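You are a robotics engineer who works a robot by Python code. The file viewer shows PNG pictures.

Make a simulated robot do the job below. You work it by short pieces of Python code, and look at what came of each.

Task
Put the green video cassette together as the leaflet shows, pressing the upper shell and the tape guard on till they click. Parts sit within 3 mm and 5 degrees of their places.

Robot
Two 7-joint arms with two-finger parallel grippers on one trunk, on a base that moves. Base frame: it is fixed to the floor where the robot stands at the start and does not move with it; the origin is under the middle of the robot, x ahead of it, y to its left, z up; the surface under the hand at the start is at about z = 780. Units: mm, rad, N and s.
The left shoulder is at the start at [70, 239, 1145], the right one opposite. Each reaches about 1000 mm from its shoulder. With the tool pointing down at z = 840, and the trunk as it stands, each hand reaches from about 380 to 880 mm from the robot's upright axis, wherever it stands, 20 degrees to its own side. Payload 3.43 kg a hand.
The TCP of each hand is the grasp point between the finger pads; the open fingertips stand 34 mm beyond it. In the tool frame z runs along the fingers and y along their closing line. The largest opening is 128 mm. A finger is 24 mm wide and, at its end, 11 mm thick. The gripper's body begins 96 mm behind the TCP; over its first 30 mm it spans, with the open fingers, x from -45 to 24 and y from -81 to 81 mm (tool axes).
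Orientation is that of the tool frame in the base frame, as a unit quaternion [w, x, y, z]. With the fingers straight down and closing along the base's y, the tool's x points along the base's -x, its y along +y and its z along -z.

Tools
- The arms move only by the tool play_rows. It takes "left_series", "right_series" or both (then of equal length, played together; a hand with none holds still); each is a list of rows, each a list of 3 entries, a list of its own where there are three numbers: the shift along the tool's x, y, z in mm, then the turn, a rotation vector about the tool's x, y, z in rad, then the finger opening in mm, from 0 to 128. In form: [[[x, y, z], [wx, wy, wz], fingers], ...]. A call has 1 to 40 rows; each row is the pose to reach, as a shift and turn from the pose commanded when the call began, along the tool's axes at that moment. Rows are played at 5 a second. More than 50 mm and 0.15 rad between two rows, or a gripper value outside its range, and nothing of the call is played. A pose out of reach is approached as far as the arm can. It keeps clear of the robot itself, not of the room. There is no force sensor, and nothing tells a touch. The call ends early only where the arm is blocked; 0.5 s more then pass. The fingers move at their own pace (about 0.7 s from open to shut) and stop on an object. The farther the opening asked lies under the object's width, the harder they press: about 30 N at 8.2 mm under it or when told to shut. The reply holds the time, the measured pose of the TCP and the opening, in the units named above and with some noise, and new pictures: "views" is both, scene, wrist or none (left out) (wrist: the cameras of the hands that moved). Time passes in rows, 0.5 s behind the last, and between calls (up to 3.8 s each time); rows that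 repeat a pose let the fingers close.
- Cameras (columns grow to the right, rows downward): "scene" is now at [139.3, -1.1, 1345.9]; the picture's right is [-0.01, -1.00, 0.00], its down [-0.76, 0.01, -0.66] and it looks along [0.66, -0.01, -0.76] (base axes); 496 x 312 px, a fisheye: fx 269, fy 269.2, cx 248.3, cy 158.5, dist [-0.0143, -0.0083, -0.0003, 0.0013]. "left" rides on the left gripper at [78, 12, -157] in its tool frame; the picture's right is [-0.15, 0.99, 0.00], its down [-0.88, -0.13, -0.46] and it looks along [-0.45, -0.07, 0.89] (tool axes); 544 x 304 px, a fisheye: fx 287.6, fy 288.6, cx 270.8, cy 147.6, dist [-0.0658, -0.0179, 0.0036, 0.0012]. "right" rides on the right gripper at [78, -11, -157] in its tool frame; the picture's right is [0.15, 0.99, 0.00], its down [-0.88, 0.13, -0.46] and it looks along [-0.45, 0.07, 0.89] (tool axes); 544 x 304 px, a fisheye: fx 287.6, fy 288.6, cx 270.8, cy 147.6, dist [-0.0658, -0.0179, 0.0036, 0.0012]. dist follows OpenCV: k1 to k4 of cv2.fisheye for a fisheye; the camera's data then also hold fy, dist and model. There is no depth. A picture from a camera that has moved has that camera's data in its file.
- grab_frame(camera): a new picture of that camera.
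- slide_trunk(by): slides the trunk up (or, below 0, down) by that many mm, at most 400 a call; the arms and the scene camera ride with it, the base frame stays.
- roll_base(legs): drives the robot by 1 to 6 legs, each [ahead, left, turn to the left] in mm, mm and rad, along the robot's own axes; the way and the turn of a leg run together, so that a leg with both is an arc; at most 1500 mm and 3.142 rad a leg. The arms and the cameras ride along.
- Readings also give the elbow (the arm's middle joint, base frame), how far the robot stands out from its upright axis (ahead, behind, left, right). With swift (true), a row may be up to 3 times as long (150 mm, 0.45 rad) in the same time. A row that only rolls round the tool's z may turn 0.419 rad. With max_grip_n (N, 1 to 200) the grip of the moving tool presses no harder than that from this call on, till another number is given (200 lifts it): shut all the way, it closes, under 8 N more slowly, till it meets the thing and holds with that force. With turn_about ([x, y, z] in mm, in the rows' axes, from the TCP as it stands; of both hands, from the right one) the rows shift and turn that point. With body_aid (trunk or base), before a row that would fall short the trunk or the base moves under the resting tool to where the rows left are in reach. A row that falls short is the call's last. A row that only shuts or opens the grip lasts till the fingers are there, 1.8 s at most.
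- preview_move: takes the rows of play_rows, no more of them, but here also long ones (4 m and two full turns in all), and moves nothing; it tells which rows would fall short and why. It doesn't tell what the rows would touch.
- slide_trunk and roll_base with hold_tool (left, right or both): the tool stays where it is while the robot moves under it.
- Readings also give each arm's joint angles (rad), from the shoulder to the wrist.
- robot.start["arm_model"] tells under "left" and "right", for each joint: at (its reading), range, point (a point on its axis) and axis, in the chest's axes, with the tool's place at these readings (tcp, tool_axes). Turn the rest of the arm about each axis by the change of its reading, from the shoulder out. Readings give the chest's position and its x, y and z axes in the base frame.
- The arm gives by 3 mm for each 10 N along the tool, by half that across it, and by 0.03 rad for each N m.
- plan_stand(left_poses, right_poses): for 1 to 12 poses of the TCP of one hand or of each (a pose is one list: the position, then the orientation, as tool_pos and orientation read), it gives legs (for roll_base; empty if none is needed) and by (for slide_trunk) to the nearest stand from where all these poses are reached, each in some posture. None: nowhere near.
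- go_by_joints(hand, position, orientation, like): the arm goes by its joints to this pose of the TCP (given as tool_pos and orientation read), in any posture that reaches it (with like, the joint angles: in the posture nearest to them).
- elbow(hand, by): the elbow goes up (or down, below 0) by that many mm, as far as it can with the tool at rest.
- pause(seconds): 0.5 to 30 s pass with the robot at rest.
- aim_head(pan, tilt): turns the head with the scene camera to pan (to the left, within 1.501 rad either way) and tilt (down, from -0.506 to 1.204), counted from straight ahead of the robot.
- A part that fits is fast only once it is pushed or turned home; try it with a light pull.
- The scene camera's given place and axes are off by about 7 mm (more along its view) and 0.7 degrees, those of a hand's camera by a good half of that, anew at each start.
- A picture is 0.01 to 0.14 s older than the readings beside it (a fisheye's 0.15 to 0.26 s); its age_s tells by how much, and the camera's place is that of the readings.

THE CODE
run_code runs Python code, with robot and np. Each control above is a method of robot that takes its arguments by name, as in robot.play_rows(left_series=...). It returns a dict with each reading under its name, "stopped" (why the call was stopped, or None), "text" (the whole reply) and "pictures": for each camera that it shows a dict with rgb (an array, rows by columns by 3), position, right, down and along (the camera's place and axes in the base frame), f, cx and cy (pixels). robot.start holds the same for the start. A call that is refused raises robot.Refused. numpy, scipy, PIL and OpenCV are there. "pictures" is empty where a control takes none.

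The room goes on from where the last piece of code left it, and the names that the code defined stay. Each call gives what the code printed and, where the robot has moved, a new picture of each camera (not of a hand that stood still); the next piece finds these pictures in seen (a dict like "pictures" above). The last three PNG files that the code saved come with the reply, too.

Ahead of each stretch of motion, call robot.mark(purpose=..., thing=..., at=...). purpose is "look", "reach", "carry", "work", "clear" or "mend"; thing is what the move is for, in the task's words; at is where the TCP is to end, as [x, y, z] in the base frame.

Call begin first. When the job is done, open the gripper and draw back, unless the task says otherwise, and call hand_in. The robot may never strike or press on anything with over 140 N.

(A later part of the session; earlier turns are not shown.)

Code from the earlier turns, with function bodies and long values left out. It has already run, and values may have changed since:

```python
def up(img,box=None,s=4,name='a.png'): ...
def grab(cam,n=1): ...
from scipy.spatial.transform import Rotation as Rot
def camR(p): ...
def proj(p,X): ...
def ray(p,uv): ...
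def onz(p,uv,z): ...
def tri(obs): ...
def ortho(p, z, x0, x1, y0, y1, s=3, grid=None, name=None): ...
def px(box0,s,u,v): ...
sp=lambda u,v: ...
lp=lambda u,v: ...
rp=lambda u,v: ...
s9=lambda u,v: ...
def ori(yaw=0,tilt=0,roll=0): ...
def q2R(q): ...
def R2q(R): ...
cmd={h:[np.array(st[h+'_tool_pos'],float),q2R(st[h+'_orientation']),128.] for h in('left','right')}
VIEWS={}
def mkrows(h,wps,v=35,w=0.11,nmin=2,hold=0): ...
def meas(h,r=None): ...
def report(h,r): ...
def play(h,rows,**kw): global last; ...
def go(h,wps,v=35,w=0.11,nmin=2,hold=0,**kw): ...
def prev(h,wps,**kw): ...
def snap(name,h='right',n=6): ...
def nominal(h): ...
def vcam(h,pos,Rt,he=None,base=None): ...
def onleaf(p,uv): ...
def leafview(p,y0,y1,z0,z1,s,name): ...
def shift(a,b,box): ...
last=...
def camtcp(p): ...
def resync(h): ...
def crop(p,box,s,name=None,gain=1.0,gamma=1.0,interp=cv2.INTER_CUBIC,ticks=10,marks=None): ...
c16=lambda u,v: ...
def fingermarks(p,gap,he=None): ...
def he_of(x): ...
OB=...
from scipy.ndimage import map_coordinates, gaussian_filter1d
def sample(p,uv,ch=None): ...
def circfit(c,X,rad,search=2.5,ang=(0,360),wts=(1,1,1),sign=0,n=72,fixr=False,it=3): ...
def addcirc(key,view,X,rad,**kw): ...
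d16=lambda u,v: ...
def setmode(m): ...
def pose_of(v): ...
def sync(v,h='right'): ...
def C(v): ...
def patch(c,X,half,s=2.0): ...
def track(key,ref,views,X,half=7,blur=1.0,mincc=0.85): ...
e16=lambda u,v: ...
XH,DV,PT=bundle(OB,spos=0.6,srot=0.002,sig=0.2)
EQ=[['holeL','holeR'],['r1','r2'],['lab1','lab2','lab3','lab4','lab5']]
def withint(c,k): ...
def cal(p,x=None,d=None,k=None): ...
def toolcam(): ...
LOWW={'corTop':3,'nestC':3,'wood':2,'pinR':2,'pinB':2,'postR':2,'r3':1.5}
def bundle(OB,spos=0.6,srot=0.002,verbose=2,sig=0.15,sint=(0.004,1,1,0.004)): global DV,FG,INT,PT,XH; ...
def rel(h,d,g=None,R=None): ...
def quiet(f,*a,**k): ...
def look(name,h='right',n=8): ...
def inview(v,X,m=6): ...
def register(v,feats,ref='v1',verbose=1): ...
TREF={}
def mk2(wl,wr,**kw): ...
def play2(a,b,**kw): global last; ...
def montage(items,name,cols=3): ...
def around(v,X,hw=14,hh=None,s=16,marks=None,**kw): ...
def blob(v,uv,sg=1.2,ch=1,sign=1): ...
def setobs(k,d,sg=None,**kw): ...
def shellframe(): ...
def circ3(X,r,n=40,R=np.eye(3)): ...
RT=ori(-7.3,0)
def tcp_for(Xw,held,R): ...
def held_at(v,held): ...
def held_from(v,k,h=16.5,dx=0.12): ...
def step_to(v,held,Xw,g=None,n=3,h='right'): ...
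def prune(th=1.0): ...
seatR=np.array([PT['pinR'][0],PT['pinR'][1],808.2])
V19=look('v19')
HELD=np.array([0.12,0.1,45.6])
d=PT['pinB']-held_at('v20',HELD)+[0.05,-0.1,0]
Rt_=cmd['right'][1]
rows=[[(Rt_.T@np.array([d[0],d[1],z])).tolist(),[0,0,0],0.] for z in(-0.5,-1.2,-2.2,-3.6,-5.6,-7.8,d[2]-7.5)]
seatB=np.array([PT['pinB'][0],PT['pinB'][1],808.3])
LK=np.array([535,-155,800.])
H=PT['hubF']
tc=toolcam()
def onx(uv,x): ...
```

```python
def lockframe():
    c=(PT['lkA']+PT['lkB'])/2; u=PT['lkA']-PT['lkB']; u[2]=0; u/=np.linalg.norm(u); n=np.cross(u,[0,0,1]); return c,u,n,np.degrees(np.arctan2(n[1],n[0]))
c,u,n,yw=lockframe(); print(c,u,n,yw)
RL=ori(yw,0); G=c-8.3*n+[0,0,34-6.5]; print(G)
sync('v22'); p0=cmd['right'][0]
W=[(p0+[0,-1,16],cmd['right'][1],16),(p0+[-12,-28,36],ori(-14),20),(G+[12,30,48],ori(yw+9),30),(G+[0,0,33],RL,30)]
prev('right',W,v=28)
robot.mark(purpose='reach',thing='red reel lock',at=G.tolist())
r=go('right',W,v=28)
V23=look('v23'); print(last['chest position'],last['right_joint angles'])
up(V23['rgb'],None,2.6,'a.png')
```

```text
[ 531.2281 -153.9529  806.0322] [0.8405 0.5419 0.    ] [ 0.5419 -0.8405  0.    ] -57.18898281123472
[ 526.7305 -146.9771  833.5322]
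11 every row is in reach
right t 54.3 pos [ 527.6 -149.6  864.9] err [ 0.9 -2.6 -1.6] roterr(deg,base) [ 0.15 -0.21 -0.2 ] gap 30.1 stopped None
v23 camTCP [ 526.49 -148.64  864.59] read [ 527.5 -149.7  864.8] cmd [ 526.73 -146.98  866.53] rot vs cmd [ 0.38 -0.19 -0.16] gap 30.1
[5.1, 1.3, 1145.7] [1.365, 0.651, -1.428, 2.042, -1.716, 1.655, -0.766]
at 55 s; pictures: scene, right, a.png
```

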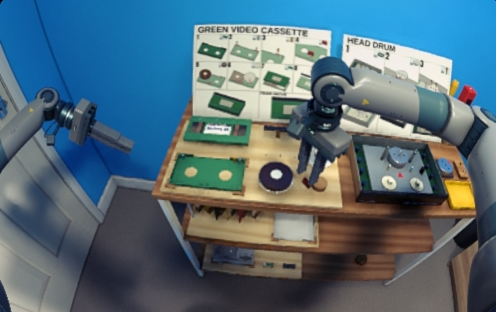

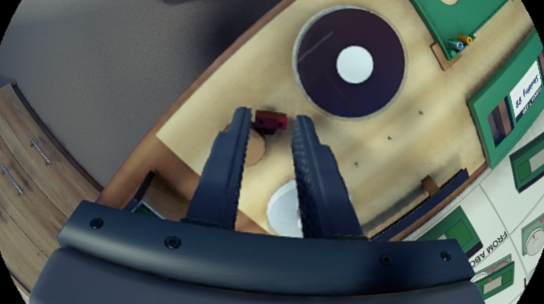

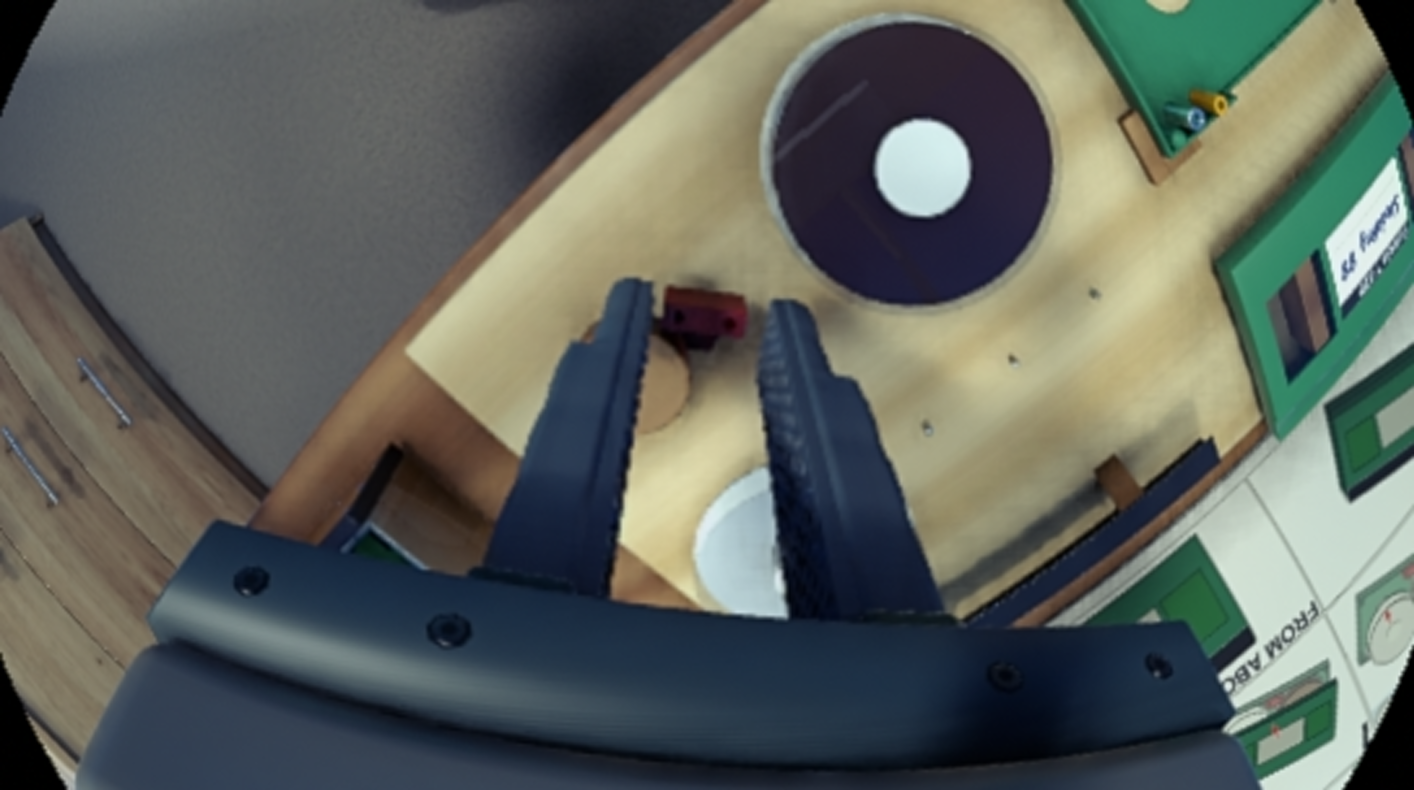

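```python
def lockblobs(v,sg=1.6):
    for k in('lkA','lkB'):
        uv=proj(C(v),PT[k]); b=blob(v,uv,sg,ch=0,sign=-1); print(k,(b-uv).round(2),end='; '); setobs(k,{v:b})
register('v23',['hubF','lab2','lab3','lab5'],verbose=0)
setobs('lkA',{'v23':blob('v23',(279.7,124.3),1.6,ch=0,sign=-1)}); setobs('lkB',{'v23':blob('v23',(260.7,121.7),1.6,ch=0,sign=-1)})
# pegs as extra features
for k,r_ in(('peg1','r1'),('peg2','r2'),('peg3','r3')):
    PT[k]=PT[r_]*[1,1,0]+[0,0,792.]; LOWW[k]=3
register('v23',['hubF','lab2','lab3','lab5']); prune()
c,u,n,yw=lockframe(); print(c,yw,np.linalg.norm(PT['lkA']-PT['lkB']))
def box3(c,u,n,a,b,z): return np.array([[c[0],c[1],z]+sa*a*u+sb*b*n for sa,sb in((1,1),(1,-1),(-1,-1),(-1,1),(1,1))])
def clear(tcp,R,gap):
    out=[]
    for s in(-1,1):
        pts=np.array([tcp+R@[x,s*y,34] for x in np.linspace(-12,12,13) for y in np.linspace(gap/2,gap/2+11.3,7)])
        out.append([(np.linalg.norm(pts[:,:2]-PT['wood'][:2],axis=1).min()-20).round(1),(np.linalg.norm(pts[:,:2]-PT['hubF'][:2],axis=1).min()-44).round(1)])
    return out
RL=ori(yw,0); G=c-8.3*n+[0,0,34-6.5]; print(G,clear(G,RL,30),'now',pose_of('v23')[0])
montage([around('v23',c,hw=28,hh=20,s=12,gain=2,marks=m) for m in(None,[box3(c,u,n,12,4,c[2]),box3(c,u,n,12,4,790),PT['lkA'],PT['lkB'],circ3(PT['wood'],20)])]+[around(v,c,hw=28,hh=20,s=12,gain=1.6,marks=[box3(c,u,n,12,4,c[2]),box3(c,u,n,12,4,790)]) for v in('v15','v17')],'a.png',2)
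```

```text
v23 pose [ 527.   -148.19  864.57] corr [ 0.01  0.98 -0.12] [-0.02  0.02 -0.04] rot vs cmd [ 0.24 -0.18 -0.22] res {'lab2': 0.07, 'lab3': 0.07, 'lab5': 0.29, 'hubF': 0.04}
he [-0.26  0.74  5.29] [0.06 0.05 0.11] fg [ 1.2  -0.72] int [-0.0003  0.2698  0.0261  0.0001] sd [0.58 0.26 0.89] [0.13 0.13 0.08] [0.0024 0.4698 0.3719 0.0015] cost 84.5
v23 pose [ 526.93 -148.22  864.72] corr [-0.07  0.95  0.03] [-0.01  0.04 -0.05] rot vs cmd [ 0.25 -0.17 -0.23] res {'lab2': 0.07, 'lab3': 0.08, 'lab5': 0.29, 'lkA': 0.15, 'lkB': 0.13, 'hubF': 0.06}
[ 531.2146 -154.0105  806.1844] -57.46756546267271 15.635015112168846
[ 526.751  -147.0129  833.6844] [[np.float64(2.4), np.float64(33.0)], [np.float64(22.1), np.float64(2.7)]] now [ 526.9254 -148.2151  864.7224]
at 55 s; pictures: a.png
```

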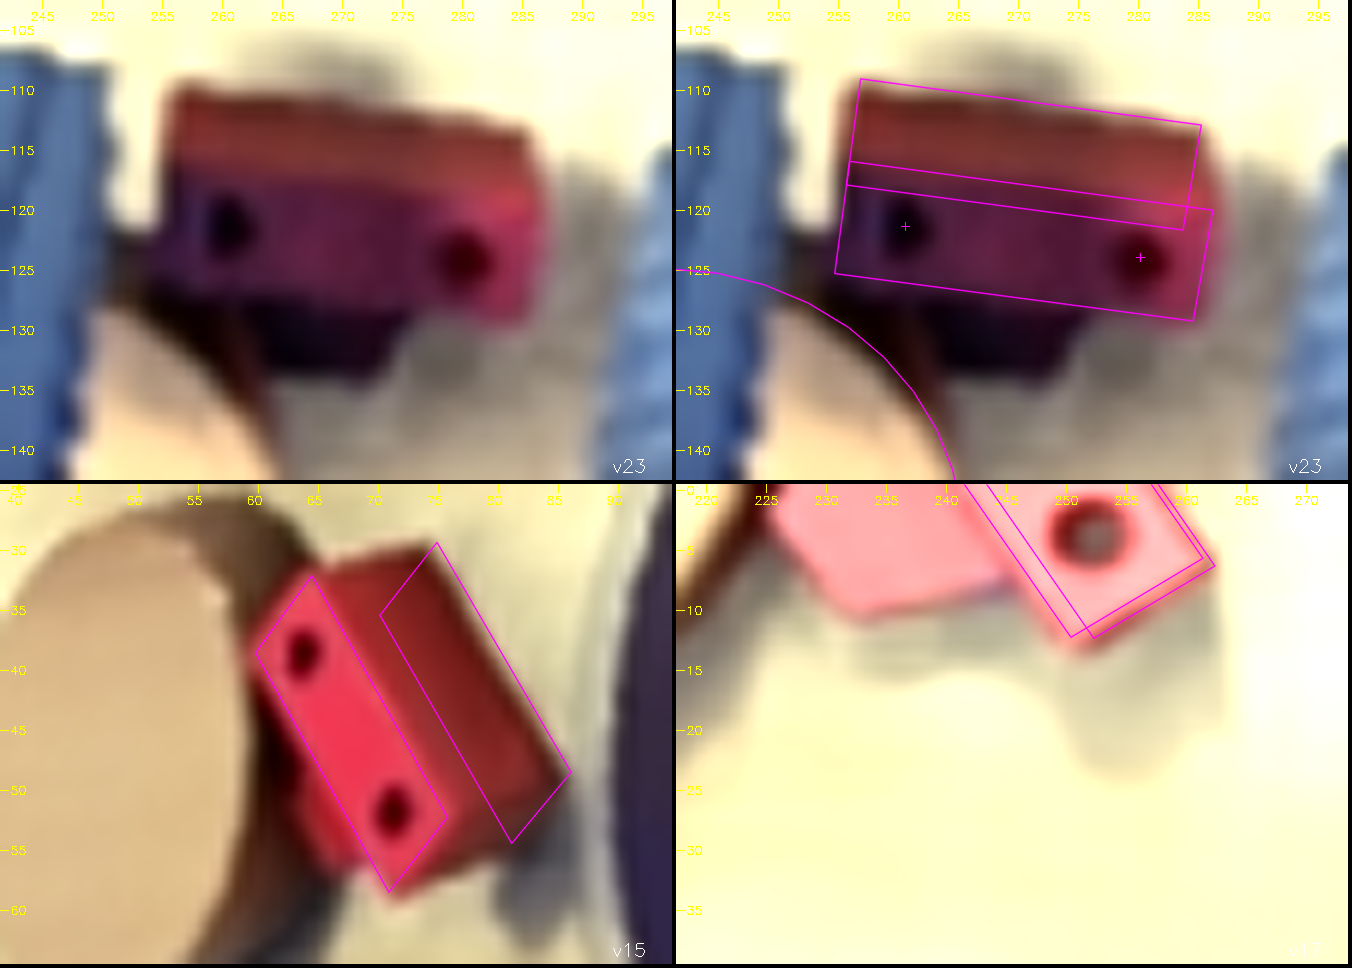

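```python
sync('v23'); Rn=Rot.from_euler('z',yw-np.degrees(np.arctan2(-cmd['right'][1][1,0],-cmd['right'][1][0,0])),degrees=True).as_matrix()@cmd['right'][1]
r=go('right',[(G+[0,0,25],RL,30.5),(G+[0,0,9],RL,30.5)],v=10)
V24=look('v24'); print(last['chest position'])
register('v24',['hubF','lab2','lab3','lab5'],verbose=0); lockblobs('v24'); bundle(OB,verbose=0); prune()
t,R=pose_of('v24'); c,u,n,yw=lockframe(); print('pose',t,'lock in tool',R.T@(c-t),R.T@u,clear(t,R,30.5))
montage([around('v24',c,hw=36,hh=25,s=9,gain=2,marks=m) for m in(None,[box3(c,u,n,12.5,4.2,c[2]),PT['lkA'],PT['lkB'],circ3(PT['wood'],20)])],'a.png',2)
```

```text
right t 55.9 pos [ 525.8 -147.6  842.5] err [-1.  -0.6 -0.2] roterr(deg,base) [-0.45  0.38  0.08] gap 30.1 stopped None
v24 camTCP [ 526.83 -147.38  843.79] read [ 525.7 -147.5  842.3] cmd [ 526.75 -147.01  842.68] rot vs cmd [-0.19  0.35  0.14] gap 30.1
[5.1, 1.3, 1145.7]
v24 pose [ 526.23 -146.26  842.95] corr [-0.03  1.18 -0.09] [-0.01  0.01 -0.04] rot vs cmd [-0.33  0.38  0.07] res {'lab2': 0.04, 'lab3': 0.07, 'hubF': 0.04}
lkA [-0.3   0.15]; lkB [-0.7   0.35]; pose [ 526.3948 -146.1951  842.4978] lock in tool [-9.2    -0.0976 36.0256] [ 0.0028  1.     -0.0078] [[np.float64(3.2), np.float64(32.8)], [np.float64(22.9), np.float64(1.8)]]
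at 56 s; pictures: scene, right, a.png
```

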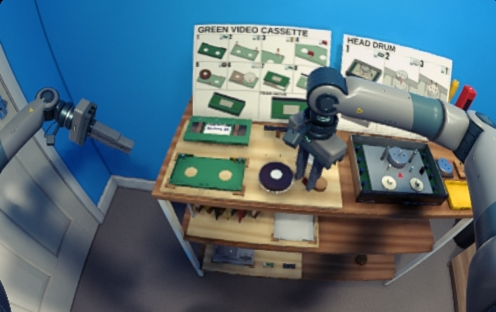

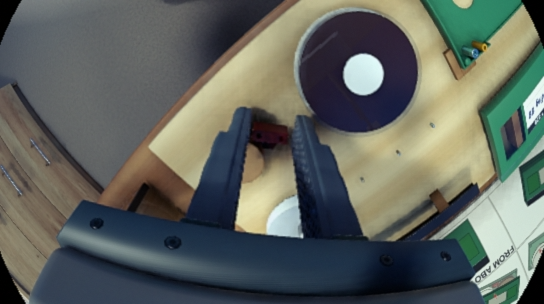

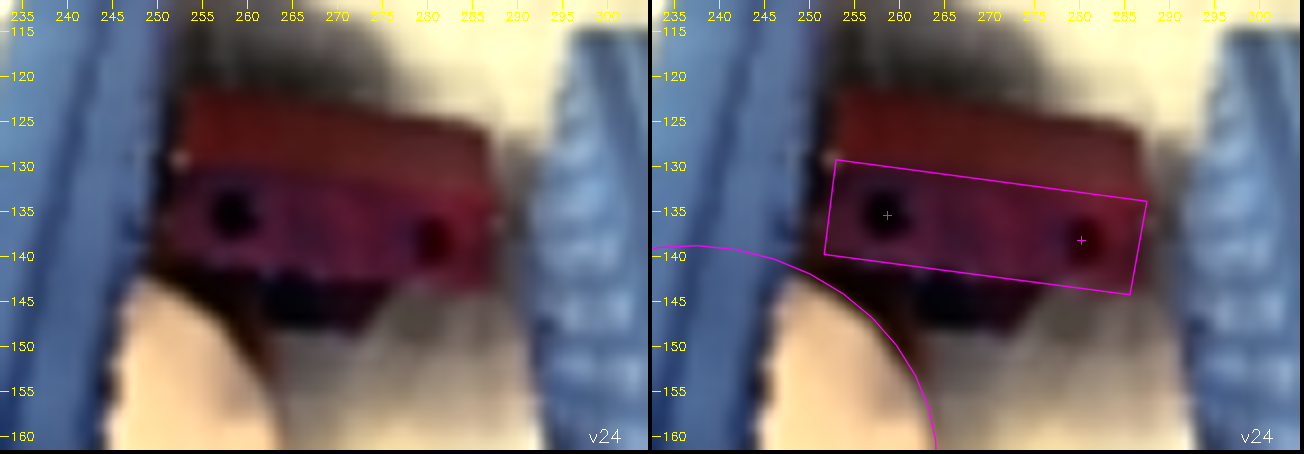

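```python
sync('v24'); t,R=pose_of('v24')
want=np.array([-8.1,0,27.3]); d=(c-R@want)-t; print(d)
rows=mkrows('right',[rel('right',[d[0],d[1],-3]),rel('right',d)],nmin=3)
rows=rows+[[rows[-1][0],rows[-1][1],0.0]]
r=play('right',rows,max_grip_n=12)
V25=look('v25'); print(last['chest position'])
register('v25',['hubF','lab2','lab3','lab5'],verbose=0); prune()
t,R=pose_of('v25'); c,u,n,yw=lockframe(); print('pose',t,'lock in tool',R.T@(c-t),R.T@u,clear(t,R,25))
montage([around('v25',c,hw=36,hh=25,s=9,gain=2.2,marks=m) for m in(None,[box3(c,u,n,12.5,4.2,c[2]),box3(c,u,n,12.5,4.2,790),PT['lkA'],PT['lkB'],circ3(PT['wood'],20)])],'a.png',2)
```

```text
[ 0.4587 -1.0247 -8.7233]
right t 57.9 pos [ 527.5 -147.2  834.9] err [0.6 0.  1.1] roterr(deg,base) [-0.2  -0.07  0.01] gap 25.3 stopped None
v25 camTCP [ 529.32 -147.98  835.07] read [ 527.6 -147.2  834.9] cmd [ 526.85 -147.22  833.77] rot vs cmd [-0.06 -0.    0.12] gap 25.3
[5.1, 1.3, 1145.7]
v25 pose [ 527.65 -147.13  834.92] corr [-0.81  0.46 -0.07] [ 0.01 -0.02 -0.02] rot vs cmd [-0.17 -0.03  0.04] res {'lab2': 0.05, 'lab3': 0.02, 'hubF': 0.04}
pose [ 527.653  -147.1324  834.9174] lock in tool [-7.7464 -0.6966 28.3327] [ 0.0026  1.     -0.009 ] [[np.float64(1.7), np.float64(30.8)], [np.float64(20.2), np.float64(4.3)]]
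at 58 s; pictures: scene, right, a.png
```

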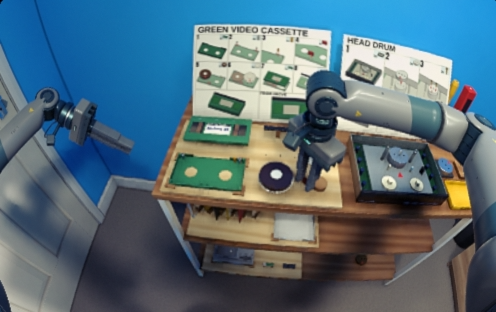

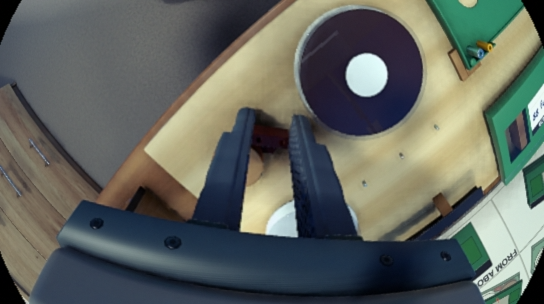

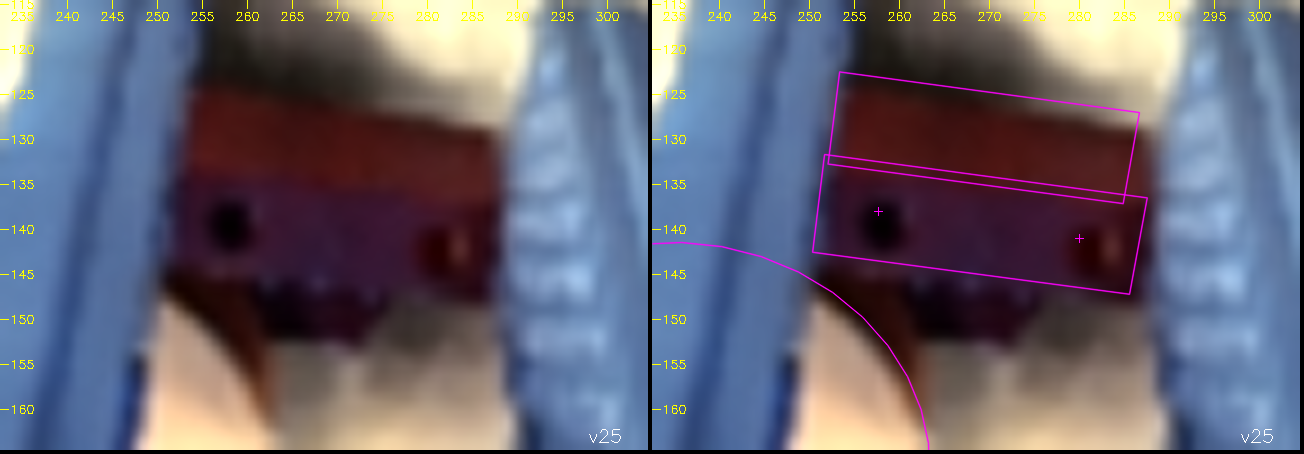

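```python
montage([around(v,(PT['lockL']+PT['lockR'])/2,hw=20,hh=12,s=11,gain=1.6,marks=[PT['lockL'],PT['lockR']]) for v in('v11','v13','v14','v15','v19','v20','v21','v22','v12')],'a.png',3)
for k in('lockL','lockR'):
    for v in('v13','v14','v15','v19','v20','v21'):
        uv=proj(C(v),PT[k]); b=blob(v,uv,1.2); print(k,v,(b-uv).round(2),end='; ')
    print()
```

```text
lockL v13 [ 0.15 -0.05]; lockL v14 [ 0.25 -0.15]; lockL v15 [ 0.15 -0.05]; lockL v19 [ 0.25 -0.3 ]; lockL v20 [ 0.2  -0.35]; lockL v21 [ 0.15 -0.4 ]; 
lockR v13 [ 0.1 -0.2]; lockR v14 [0.55 0.1 ]; lockR v15 [-0.2  -0.15]; lockR v19 [0.25 0.  ]; lockR v20 [ 0.25 -0.25]; lockR v21 [0.35 0.  ];
at 58 s; pictures: a.png
```

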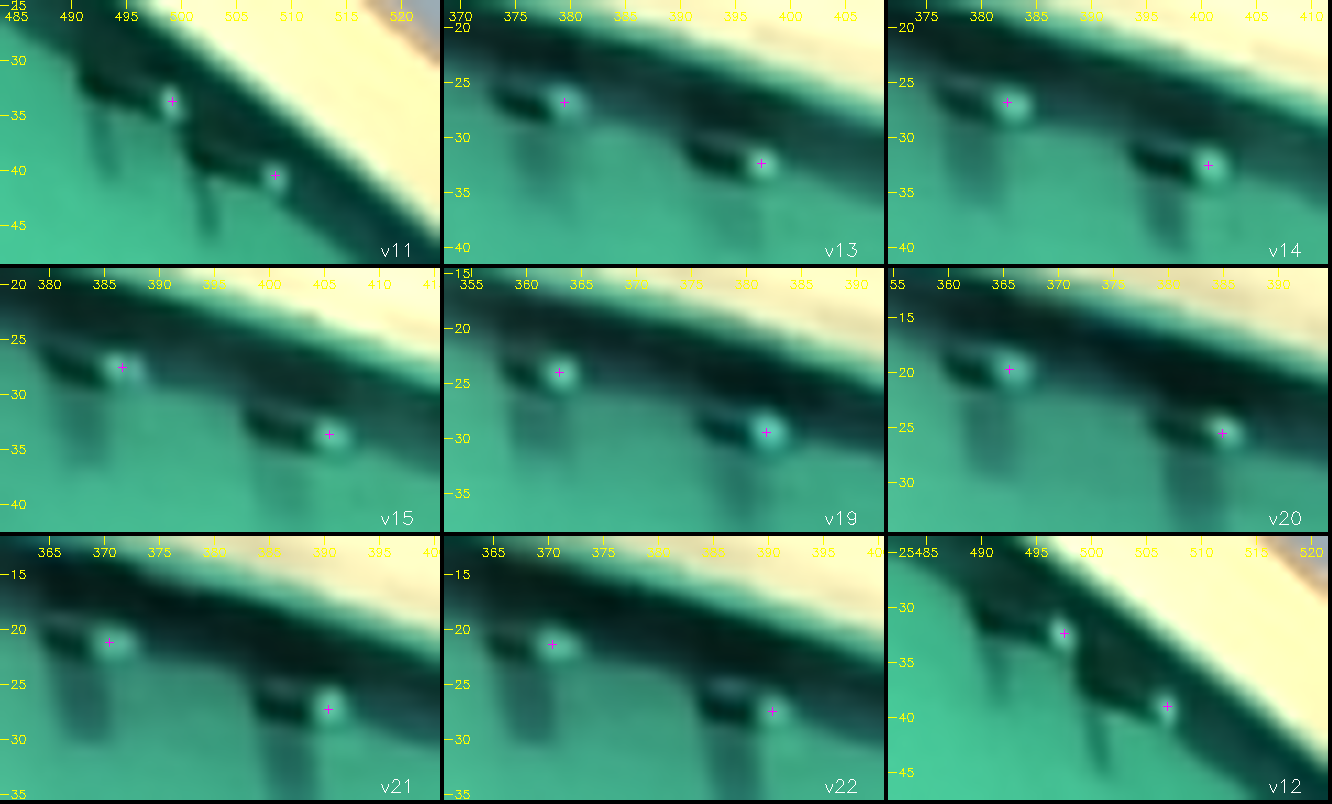

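```python
for k in('lockL','lockR'):
    for v in('v11','v12','v13','v14','v15','v19','v20','v21'): setobs(k,{v:proj(C(v),PT[k])},1.2)
bundle(OB,verbose=1); prune()
o,M=shellframe(); print('yaw',np.degrees(np.arctan2(M[0,1],M[0,0])),o)
for k in('holeL','pinL','pinR','pinB','postL','postR','postNL','lockL','lockR'): print(k,PT[k].round(2),(M@(PT[k]-o)).round(2))
tc=toolcam()
t,R=pose_of('v25'); zt=(R.T@(c-t))[2]
hA=onz(tc,(281.5,142.6),zt); hB=onz(tc,blob('v25',(258.2,139.6),1.8,ch=0,sign=-1),zt); print(hA,hB)
HL=(hA+hB)/2+[0,0,16]
PC=(PT['lockL']+PT['lockR'])/2
RP=ori(-7.3,0)@(RL.T@R)   # keep the small tilt it was picked with
tg=tcp_for(PC+[0,0,16],HL,RT); sync('v25'); p0=cmd['right'][0]; print(tg)
W=[(p0+[0,0,18],cmd['right'][1],0),(p0+[0,3,42],ori(yw+1),0),(p0+[1,45,52],ori(yw+10),0),(tg+[0,-55,22],ori(-14),0),(tg,RT,0)]
robot.mark(purpose='carry',thing='red reel lock',at=(tg-[0,0,26]).tolist())
r=go('right',W,v=26)
V26=look('v26'); print(last['chest position'])
up(V26['rgb'],None,2.6,'a.png')
crop(V26,(235,100,305,160),16,'b.png',gain=1.8,marks=[proj(C('v26'),PT[k]) for k in('lockL','lockR')]);
```

```text
he [-0.13  0.68  4.78] [0.05 0.09 0.08] fg [ 1.34 -0.69] int [-0.0001  0.3854 -0.0306 -0.0002] sd [0.55 0.26 0.88] [0.12 0.11 0.08] [0.0024 0.4664 0.346  0.0014] cost 94.2
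yaw -7.237381110050002 [571.0162  96.3857 791.3374]
holeL [576.81 142.   791.33] [-0.   45.98 -0.  ]
pinL [623.57 168.15 806.87] [43.1  77.81 15.53]
pinR [604.    13.33 806.87] [ 43.18 -78.23  15.53]
pinB [607.86  26.96 807.14] [ 45.29 -64.23  15.8 ]
postL [627.86 176.38 806.74] [46.32 86.52 15.4 ]
postR [605.59   3.16 806.74] [ 46.05 -88.13  15.41]
postNL [539.12 188.25 806.74] [-43.21  87.11  15.4 ]
lockL [531.44 109.17 804.17] [-40.87   7.7   12.83]
lockR [529.46  93.34 804.16] [-40.85  -8.25  12.83]
[-8.8254  8.4175 28.3323] [-8.8562 -8.1117 28.3323]
[521.6608 102.23   864.4991]
right t 61.8 pos [520.2 101.8 865.8] err [-1.5 -0.4  1.3] roterr(deg,base) [ 0.09 -0.46 -0.38] gap 25.3 stopped None
v26 camTCP [521.45 103.34 864.73] read [520.2 102.  865.6] cmd [521.66 102.23 864.5 ] rot vs cmd [ 0.41 -0.3  -0.19] gap 25.3
[5.9, 3.5, 1145.3]
at 62 s; pictures: scene, right, a.png, b.png
```

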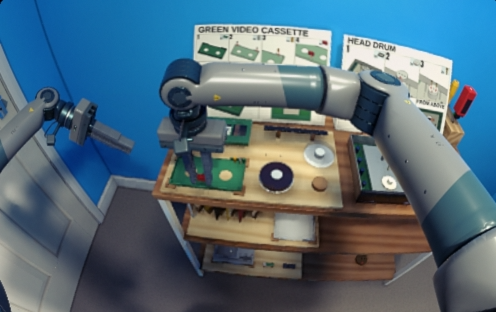

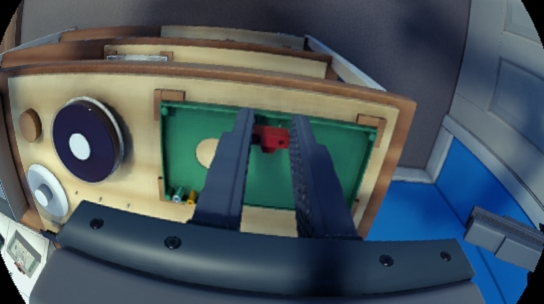

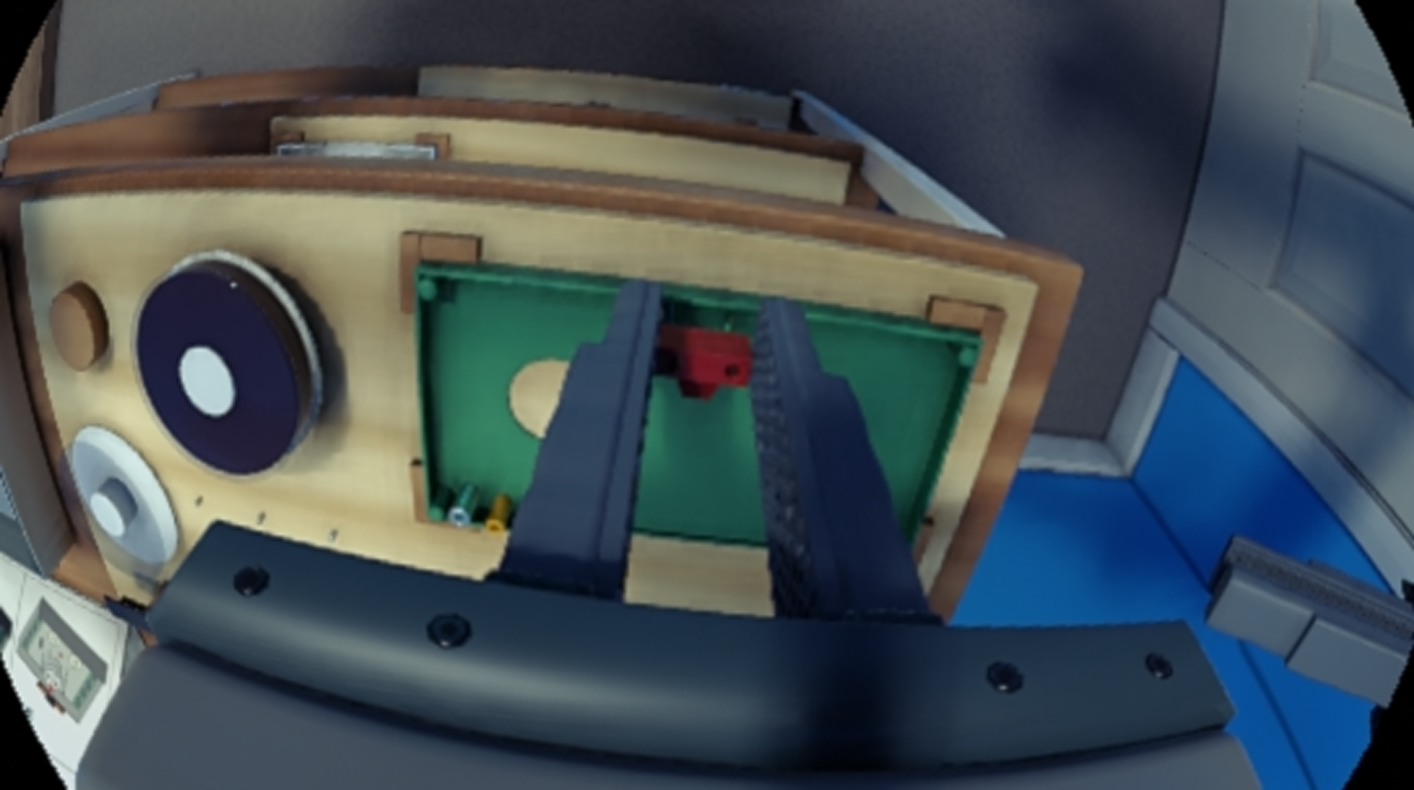

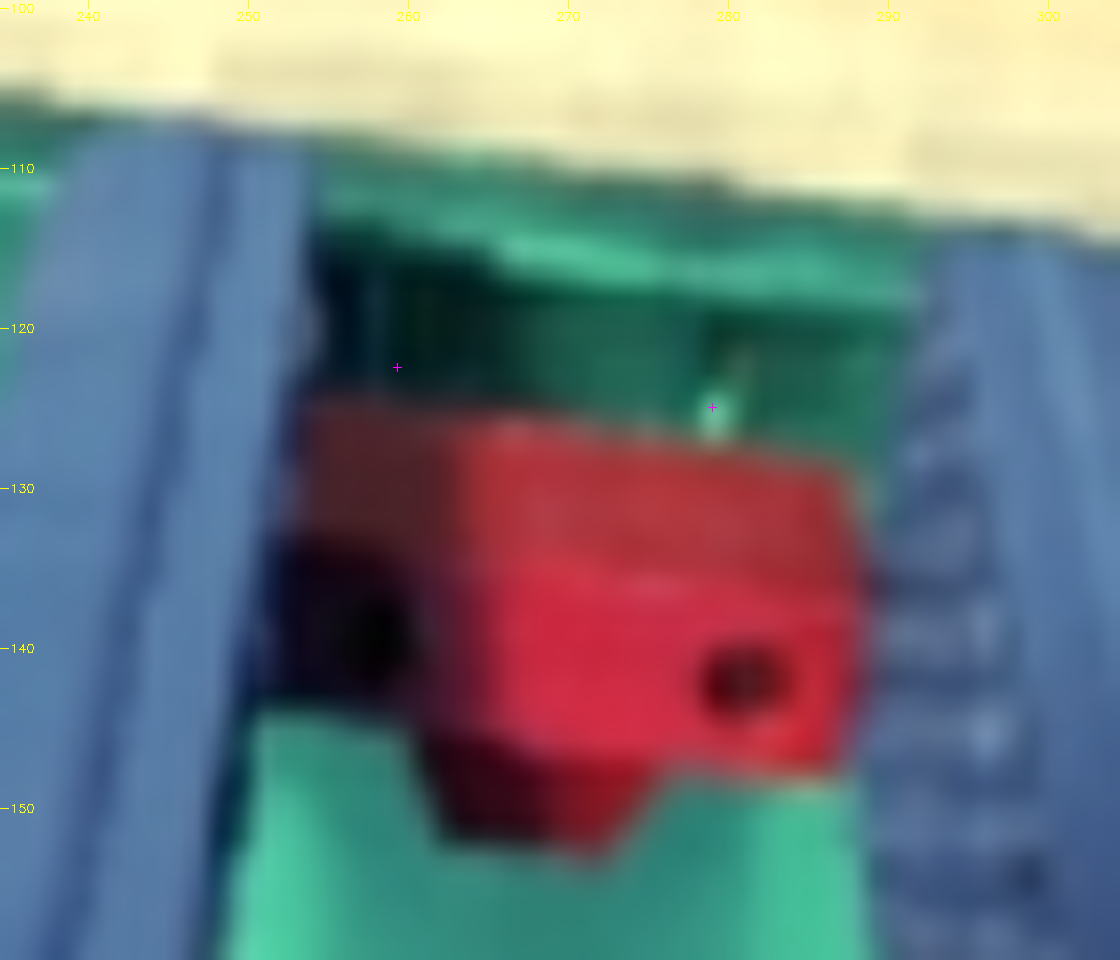

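```python
register('v26',['hubF','hubE','wood'],verbose=0)
setobs('lockL',{'v26':(279.1,125.2)},1.1)
montage([around(v,X,hw=14,hh=12,s=12,gain=1.7) for v,X in (('v26',PT['postNL']),('v26',[517,13,806]),('v13',[517,13,806]),('v19',[517,13,806]),('v26',PT['postR']),('v26',PT['holeR']))],'a.png',3)
def edgepts(c,A_,B_,nrm,search=2.0,n=15,wts=(1,0,0),sign=1):
    # edge near the 3D segment A_-B_, searched along nrm; returns offsets along nrm
    s_=np.linspace(0,1,n); t=np.linspace(-search,search,41)
    Pw=(np.array(A_)[None]*(1-s_)[:,None]+np.array(B_)[None]*s_[:,None])[:,None]+t[None,:,None]*np.array(nrm)
    I=sample(c,proj(c,Pw)); g=np.gradient(gaussian_filter1d(I,1.5,axis=1),axis=1)
    g=np.linalg.norm(g*np.array(wts),axis=-1) if sign==0 else sign*(g@np.array(wts,float))
    k=np.clip(g[:,2:-2].argmax(1)+2,2,38); i=np.arange(n); den=g[i,k-1]-2*g[i,k]+g[i,k+1]
    return t[k]+np.clip(0.5*(g[i,k-1]-g[i,k+1])/(den-1e-12),-1,1)*(t[1]-t[0])
c,u,n,yw=lockframe(); print(c)
for v in('v23','v24'):
    b=c-[0,0,16]-4.2*n; print(v,'bottom back',edgepts(C(v),b-9*u,b+9*u,n,n=7,wts=(0,1,0),sign=-1).round(2))
    b=c+4.2*n; print(v,'top front',edgepts(C(v),b+8*u,b+11.5*u,n,n=4,wts=(0,1,0),sign=1).round(2))
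    b=c-4.2*n; print(v,'top back',edgepts(C(v),b-9*u,b+9*u,n,n=7,wts=(-1,-1,1),sign=1).round(2))
t,R=pose_of('v25'); zt=(R.T@(c-t))[2]; print('zt',zt)
for v in('v25','v26'):
    tc=toolcam(); tc['f32']=VIEWS[v]['f32']; ct=np.array([-8.7,0,zt]); nn=np.array([-1.,0,0]); uu=np.array([0,1.,0])
    b=ct+[0,0,16]-4.2*nn; print(v,'bottom back',edgepts(tc,b-9*uu,b+9*uu,nn,n=7,wts=(1,-1,0),sign=1).round(2))
    b=ct+4.2*nn; print(v,'top front',edgepts(tc,b+8*uu,b+11.5*uu,nn,n=4,wts=(0,1,0),sign=1).round(2),edgepts(tc,b-8*uu,b-11.5*uu,nn,n=4,wts=(0,1,0),sign=1).round(2))
    b=ct-4.2*nn; print(v,'top back',edgepts(tc,b-9*uu,b+9*uu,nn,n=7,wts=(0,-1,0),sign=1).round(2))
print(onz(tc,blob('v26',(258,139),1.8,ch=0,sign=-1),zt),onz(tc,blob('v26',(281,142),2.0,ch=0,sign=-1),zt))
```

```text
v26 pose [521.01 102.62 864.88] corr [ 0.18 -0.05 -0.29] [ 0.13  0.04 -0.01] rot vs cmd [ 0.43 -0.34 -0.29] res {'hubE': 0.11, 'wood': 0.16, 'hubF': 0.04}
[ 531.0718 -154.2649  806.6361]
v23 bottom back [ 0.77  0.4   0.09  0.39  0.23 -0.08 -0.21]
v23 top front [-0.27 -0.25  0.37  0.27]
v23 top back [ 1.66  0.44  0.15 -0.19  0.22 -0.08  1.71]
v24 bottom back [-0.03 -0.57 -1.71 -0.31  0.03  0.19 -0.14]
v24 top front [-1.41 -1.68  0.95  0.02]
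v24 top back [-0.12 -0.36 -0.28 -0.26 -0.35  0.03  1.71]
zt 28.31031840757125
v25 bottom back [-0.    0.19 -0.11  0.19  0.3   0.18  0.83]
v25 top front [-1.53  0.21  0.18  0.12] [-1.66 -1.62 -1.75  1.85]
v25 top back [ 0.05  0.   -0.37  0.01 -0.36 -0.91 -0.02]
v26 bottom back [-0.28 -0.2  -0.27 -0.34 -0.07 -0.21 -0.07]
v26 top front [ 0.19 -0.22 -0.03 -0.17] [ 0.37 -0.11 -0.16 -0.02]
v26 top back [-0.53  0.75  0.55  0.88  0.68  0.04  1.71]
[-8.4613 -7.5993 28.3103] [-8.4377  7.7857 28.3103]
at 62 s; pictures: a.png
```

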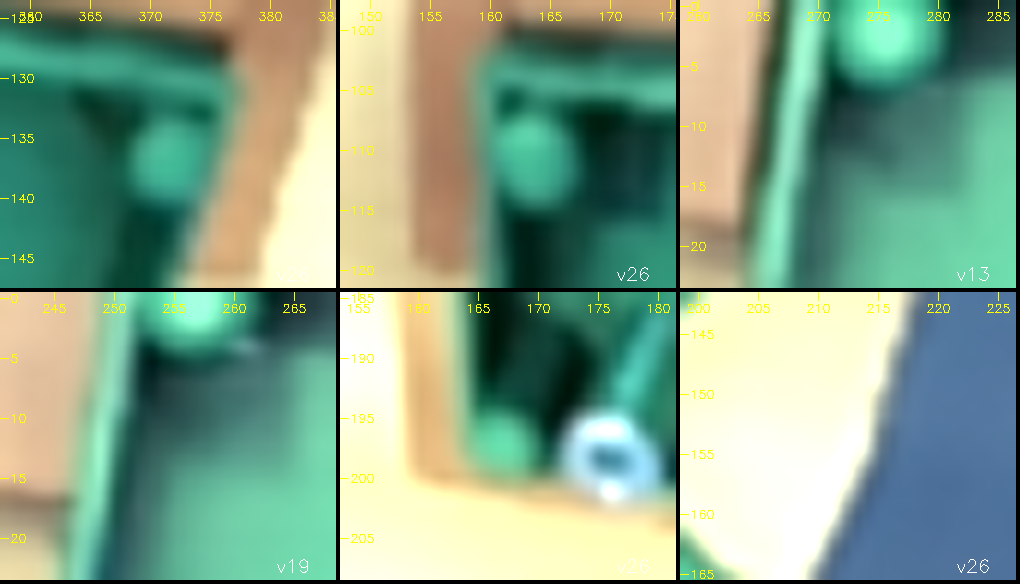

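```python
setobs('postNL',dict(v26=(371.6,137.0))); setobs('postNR',dict(v26=(163.4,110.9),v13=(275.7,2.4))); setobs('postR',dict(v26=(167.0,197.2)))
LOWW['postNR']=2.5; EQ.append(['postNL','postNR'])
for k,X in(('sR',seatR),('sB',seatB)):
    PT[k]=X+[0,0,0.8]; LOWW[k]=2
setobs('sR',dict(v26=(176.1,198.3),v17=(460,115.4),v16=(270,124.9),v23=(458.6,45.4)),1.5,ch=0,sign=-1)
del PT['sB']
bundle(OB,verbose=1); prune()
for k in('postNL','postNR','postR','sR','lockL'): print(k,PT[k].round(2),(proj(C('v26'),PT[k])-dict(OB[k])['v26']).round(2))
c,u,n,yw=lockframe(); t,R=pose_of('v25'); zt=(R.T@(c-t))[2]; print(zt)
HL=np.array([-8.45,0.05,zt+16])
def lockerr(v):
    t,R=pose_of(v); PC=(PT['lockL']+PT['lockR'])/2; e=t+R@HL-PC; o,M=shellframe()
    ya=np.degrees(np.arctan2(-R[0,1],R[1,1])); yp=np.degrees(np.arctan2(M[0,1],M[0,0])); print(v,'lock bottom - pins',e.round(2),'yaw',round(ya,2),'shell',round(yp,2),'tool z',R[:,2].round(4)); return e,ya-yp
e,dy=lockerr('v26')
sync('v26'); PC=(PT['lockL']+PT['lockR'])/2; RK=ori(-7.25,0)
r=go('right',[(tcp_for(PC+[0,0,2.5],HL,RK),RK,0)],v=6)
V27=look('v27'); print(last['chest position'])
TREF.update(postNL=('v26',6),postNR=('v26',6),postR=('v26',6),sR=('v26',5))
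register('v27',['hubF','hubE','wood','postNL','postNR','postR','sR']); prune()
e,dy=lockerr('v27')
crop(V27,(235,100,305,160),12,'b.png',gain=1.8,marks=[proj(C('v27'),PT[k]-[0,0,z]) for k in('lockL','lockR') for z in(0,12)]);
```

```text
he [-0.22  0.67  4.7 ] [0.05 0.13 0.08] fg [ 1.33 -0.69] int [ 0.0001  0.364  -0.0531 -0.0002] sd [0.55 0.26 0.88] [0.12 0.11 0.08] [0.0023 0.4571 0.3406 0.0014] cost 100.9
postNL [539.15 188.21 806.85] [ 0.06 -0.01]
postNR [517.58  14.81 806.85] [0.36 0.28]
postR [605.53   3.1  806.86] [0.45 0.32]
sR [603.61  13.29 809.69] [-0.05 -0.57]
lockL [531.46 109.22 804.2 ] [-0.12 -0.15]
28.31160619915069
v26 lock bottom - pins [-0.99  0.57 16.06] yaw -7.54 shell -7.24 tool z [ 0.0054  0.0061 -1.    ]
right t 63.3 pos [522.7 102.5 851. ] err [ 0.6  0.2 -0. ] roterr(deg,base) [-0.33  0.25  0.03] gap 25.3 stopped None
v27 camTCP [522.13 102.58 851.05] read [522.7 102.4 850.9] cmd [522.07 102.31 851.01] rot vs cmd [-0.17  0.25  0.14] gap 25.3
[5.9, 3.5, 1145.3]
he [-0.21  0.67  4.75] [0.07 0.12 0.08] fg [ 1.33 -0.69] int [-0.0001  0.3036 -0.0881 -0.    ] sd [0.55 0.25 0.87] [0.12 0.11 0.08] [0.0023 0.4522 0.3369 0.0014] cost 105.0
v27 pose [522.33 102.88 851.24] corr [-0.09  0.39  0.26] [-0.01  0.05  0.07] rot vs cmd [-0.26  0.25  0.16] res {'hubE': 0.06, 'wood': 0.04, 'postR': 0.46, 'postNL': 0.11, 'hubF': 0.13, 'postNR': 0.14, 'sR': 0.67}
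v27 lock bottom - pins [0.06 0.42 2.7 ] yaw -7.09 shell -7.24 tool z [-0.0043 -0.0046 -1.    ]
at 64 s; pictures: scene, right, b.png
```

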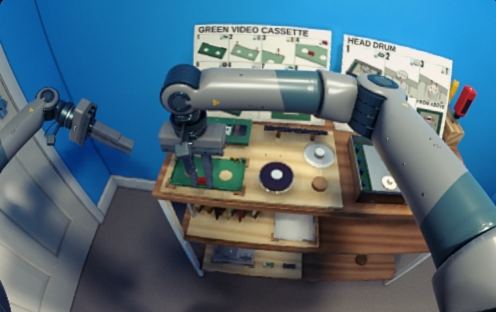

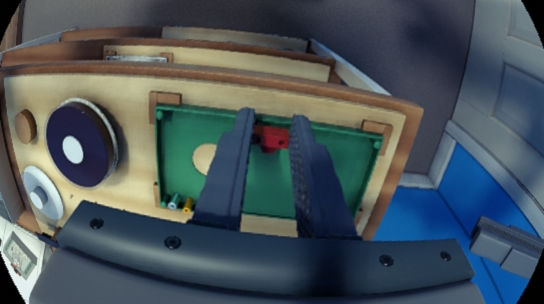

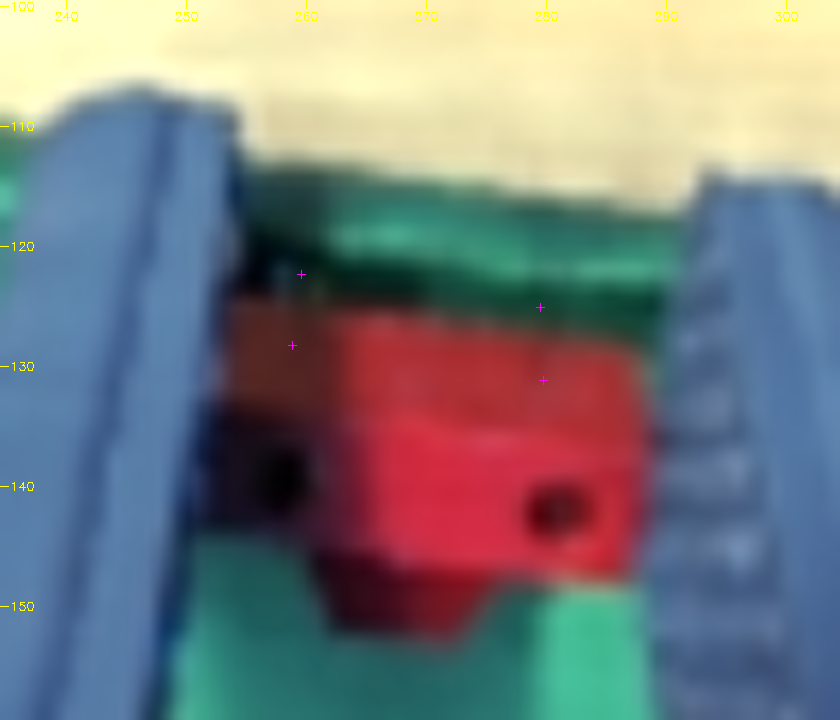

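```python
sync('v27'); d=-e; Rt_=cmd['right'][1]
rows=[[(Rt_.T@np.array([d[0],d[1],z])).tolist(),[0,0,0],0.] for z in(-0.7,-1.7,-2.9,-4.6,-7,-9.8,d[2]-9.5)]
r=play('right',rows)
V28=look('v28'); print(last['chest position'])
register('v28',['hubF','hubE','wood','postNL','postNR','postR']); prune()
e,dy=lockerr('v28')
montage([crop(VIEWS[v],(240,100,300,160),11,gain=1.8) for v in('v27','v28')],'a.png',2)
```

```text
right t 65.6 pos [522.2 102.4 840.4] err [-0.1 -0.1  1.4] roterr(deg,base) [-0.07 -0.11 -0.13] gap 25.3 stopped None
v28 camTCP [522.84 102.2  839.71] read [522.2 102.4 840.3] cmd [522.27 102.46 839.04] rot vs cmd [0.07 0.04 0.1 ] gap 25.3
[5.9, 3.5, 1145.3]
he [-0.21  0.67  4.73] [0.06 0.12 0.08] fg [ 1.34 -0.69] int [-0.0001  0.2984 -0.0671  0.    ] sd [0.54 0.25 0.87] [0.12 0.11 0.08] [0.0023 0.4476 0.3338 0.0014] cost 107.4
v28 pose [522.34 102.34 839.98] corr [-0.18  0.04 -0.02] [ 0.08  0.01 -0.  ] rot vs cmd [ 0.08 -0.03 -0.02] res {'hubE': 0.09, 'wood': 0.06, 'postR': 0.55, 'postNL': 0.08, 'hubF': 0.11, 'postNR': 0.15}
v28 lock bottom - pins [ 0.08 -0.06 -8.56] yaw -7.11 shell -7.24 tool z [-0.0038 -0.0032 -1.    ]
at 66 s; pictures: scene, right, a.png
```

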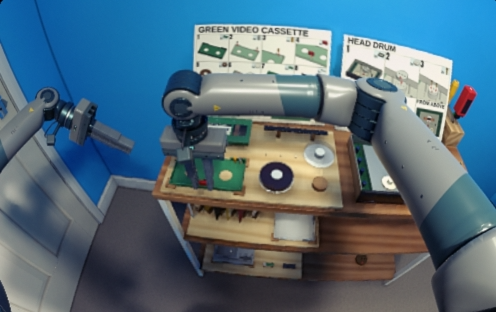

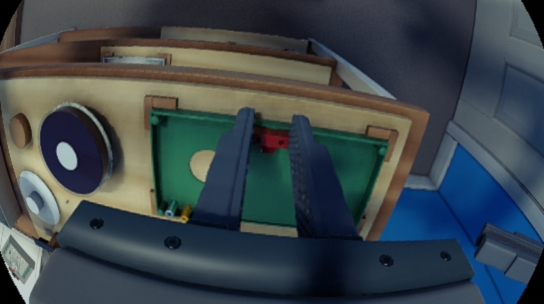

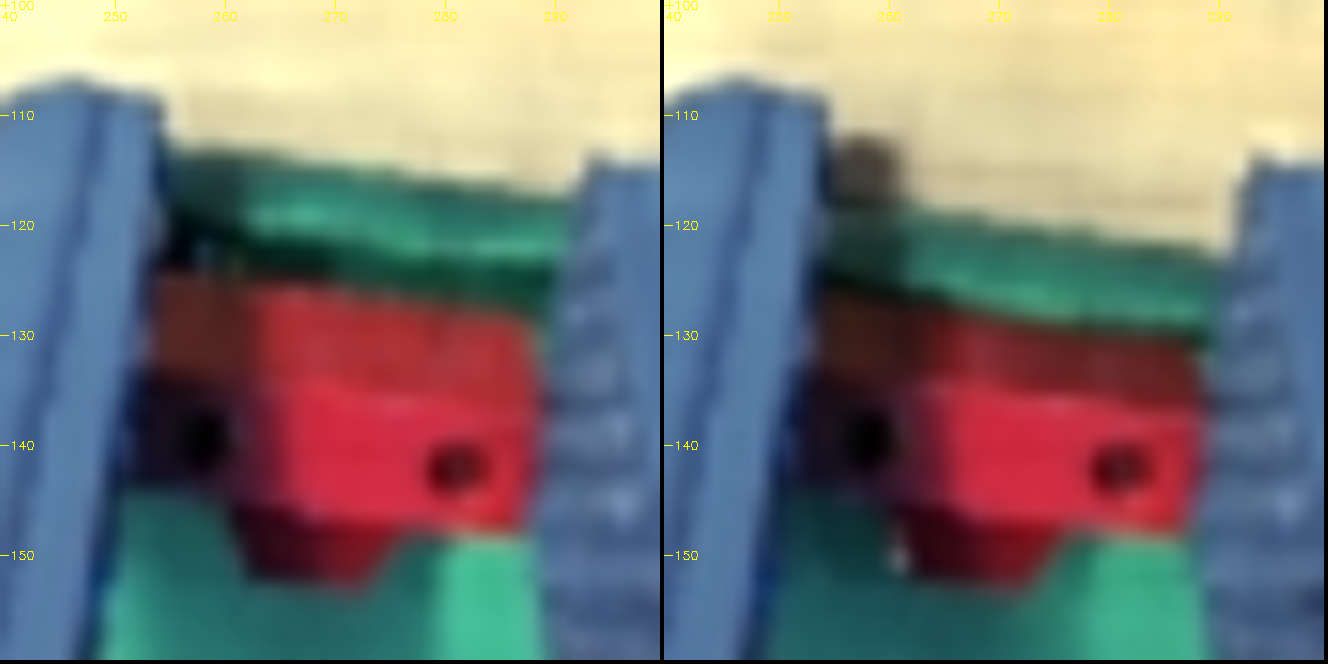

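```python
sync('v28')
robot.mark(purpose='clear',thing='red reel lock',at=(cmd['right'][0]+[0,0,20]).tolist())
r=play('right',[[[0,0,0],[0,0,0],36.]])
V29=look('v29'); register('v29',['hubF','hubE','wood','postNL','postNR','postR'],verbose=0); prune()
o,M=shellframe(); PC=(PT['lockL']+PT['lockR'])/2; LKS=np.array([PC[0],PC[1],808.5])
montage([around('v29',LKS,hw=30,hh=25,s=11,gain=1.8,marks=m) for m in (None,[box3(LKS,M[1],M[0],12.7,4.2,808.5),LKS+8*M[1],LKS-8*M[1]])],'a.png',2)
H=PT['hubF']; E=PT['hubE']
montage([around('v28',H-[0,0,10],hw=55,hh=55,s=6,gain=1.8,ticks=20),around('v6',H-[0,0,10],hw=55,hh=55,s=6,gain=1.6,ticks=20),around('v21',E-[0,0,10],hw=55,hh=55,s=6,gain=1.1,ticks=20),around('v17',E-[0,0,10],hw=55,hh=55,s=6,gain=1.1,ticks=20)],'b.png',2)
L29=snap('l29','left',8); crop(L29,(140,15,280,125),9,'c.png',gain=1.1);
```

```text
right t 66.6 pos [522.2 102.1 840.2] err [-0.1 -0.2  0.2] roterr(deg,base) [-0.14  0.03  0.  ] gap 36.4 stopped None
v29 camTCP [522.87 102.03 839.72] read [522.2 102.3 840.3] cmd [522.34 102.34 839.98] rot vs cmd [-0.07  0.13  0.12] gap 36.4
v29 pose [522.3  102.27 840.  ] corr [-0.23  0.11 -0.01] [ 0.03  0.   -0.07] rot vs cmd [-0.08  0.08 -0.01] res {'hubE': 0.05, 'wood': 0.1, 'postR': 0.54, 'postNL': 0.15, 'hubF': 0.03, 'postNR': 0.15}
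at 67 s; pictures: scene, right, a.png, b.png, c.png
```

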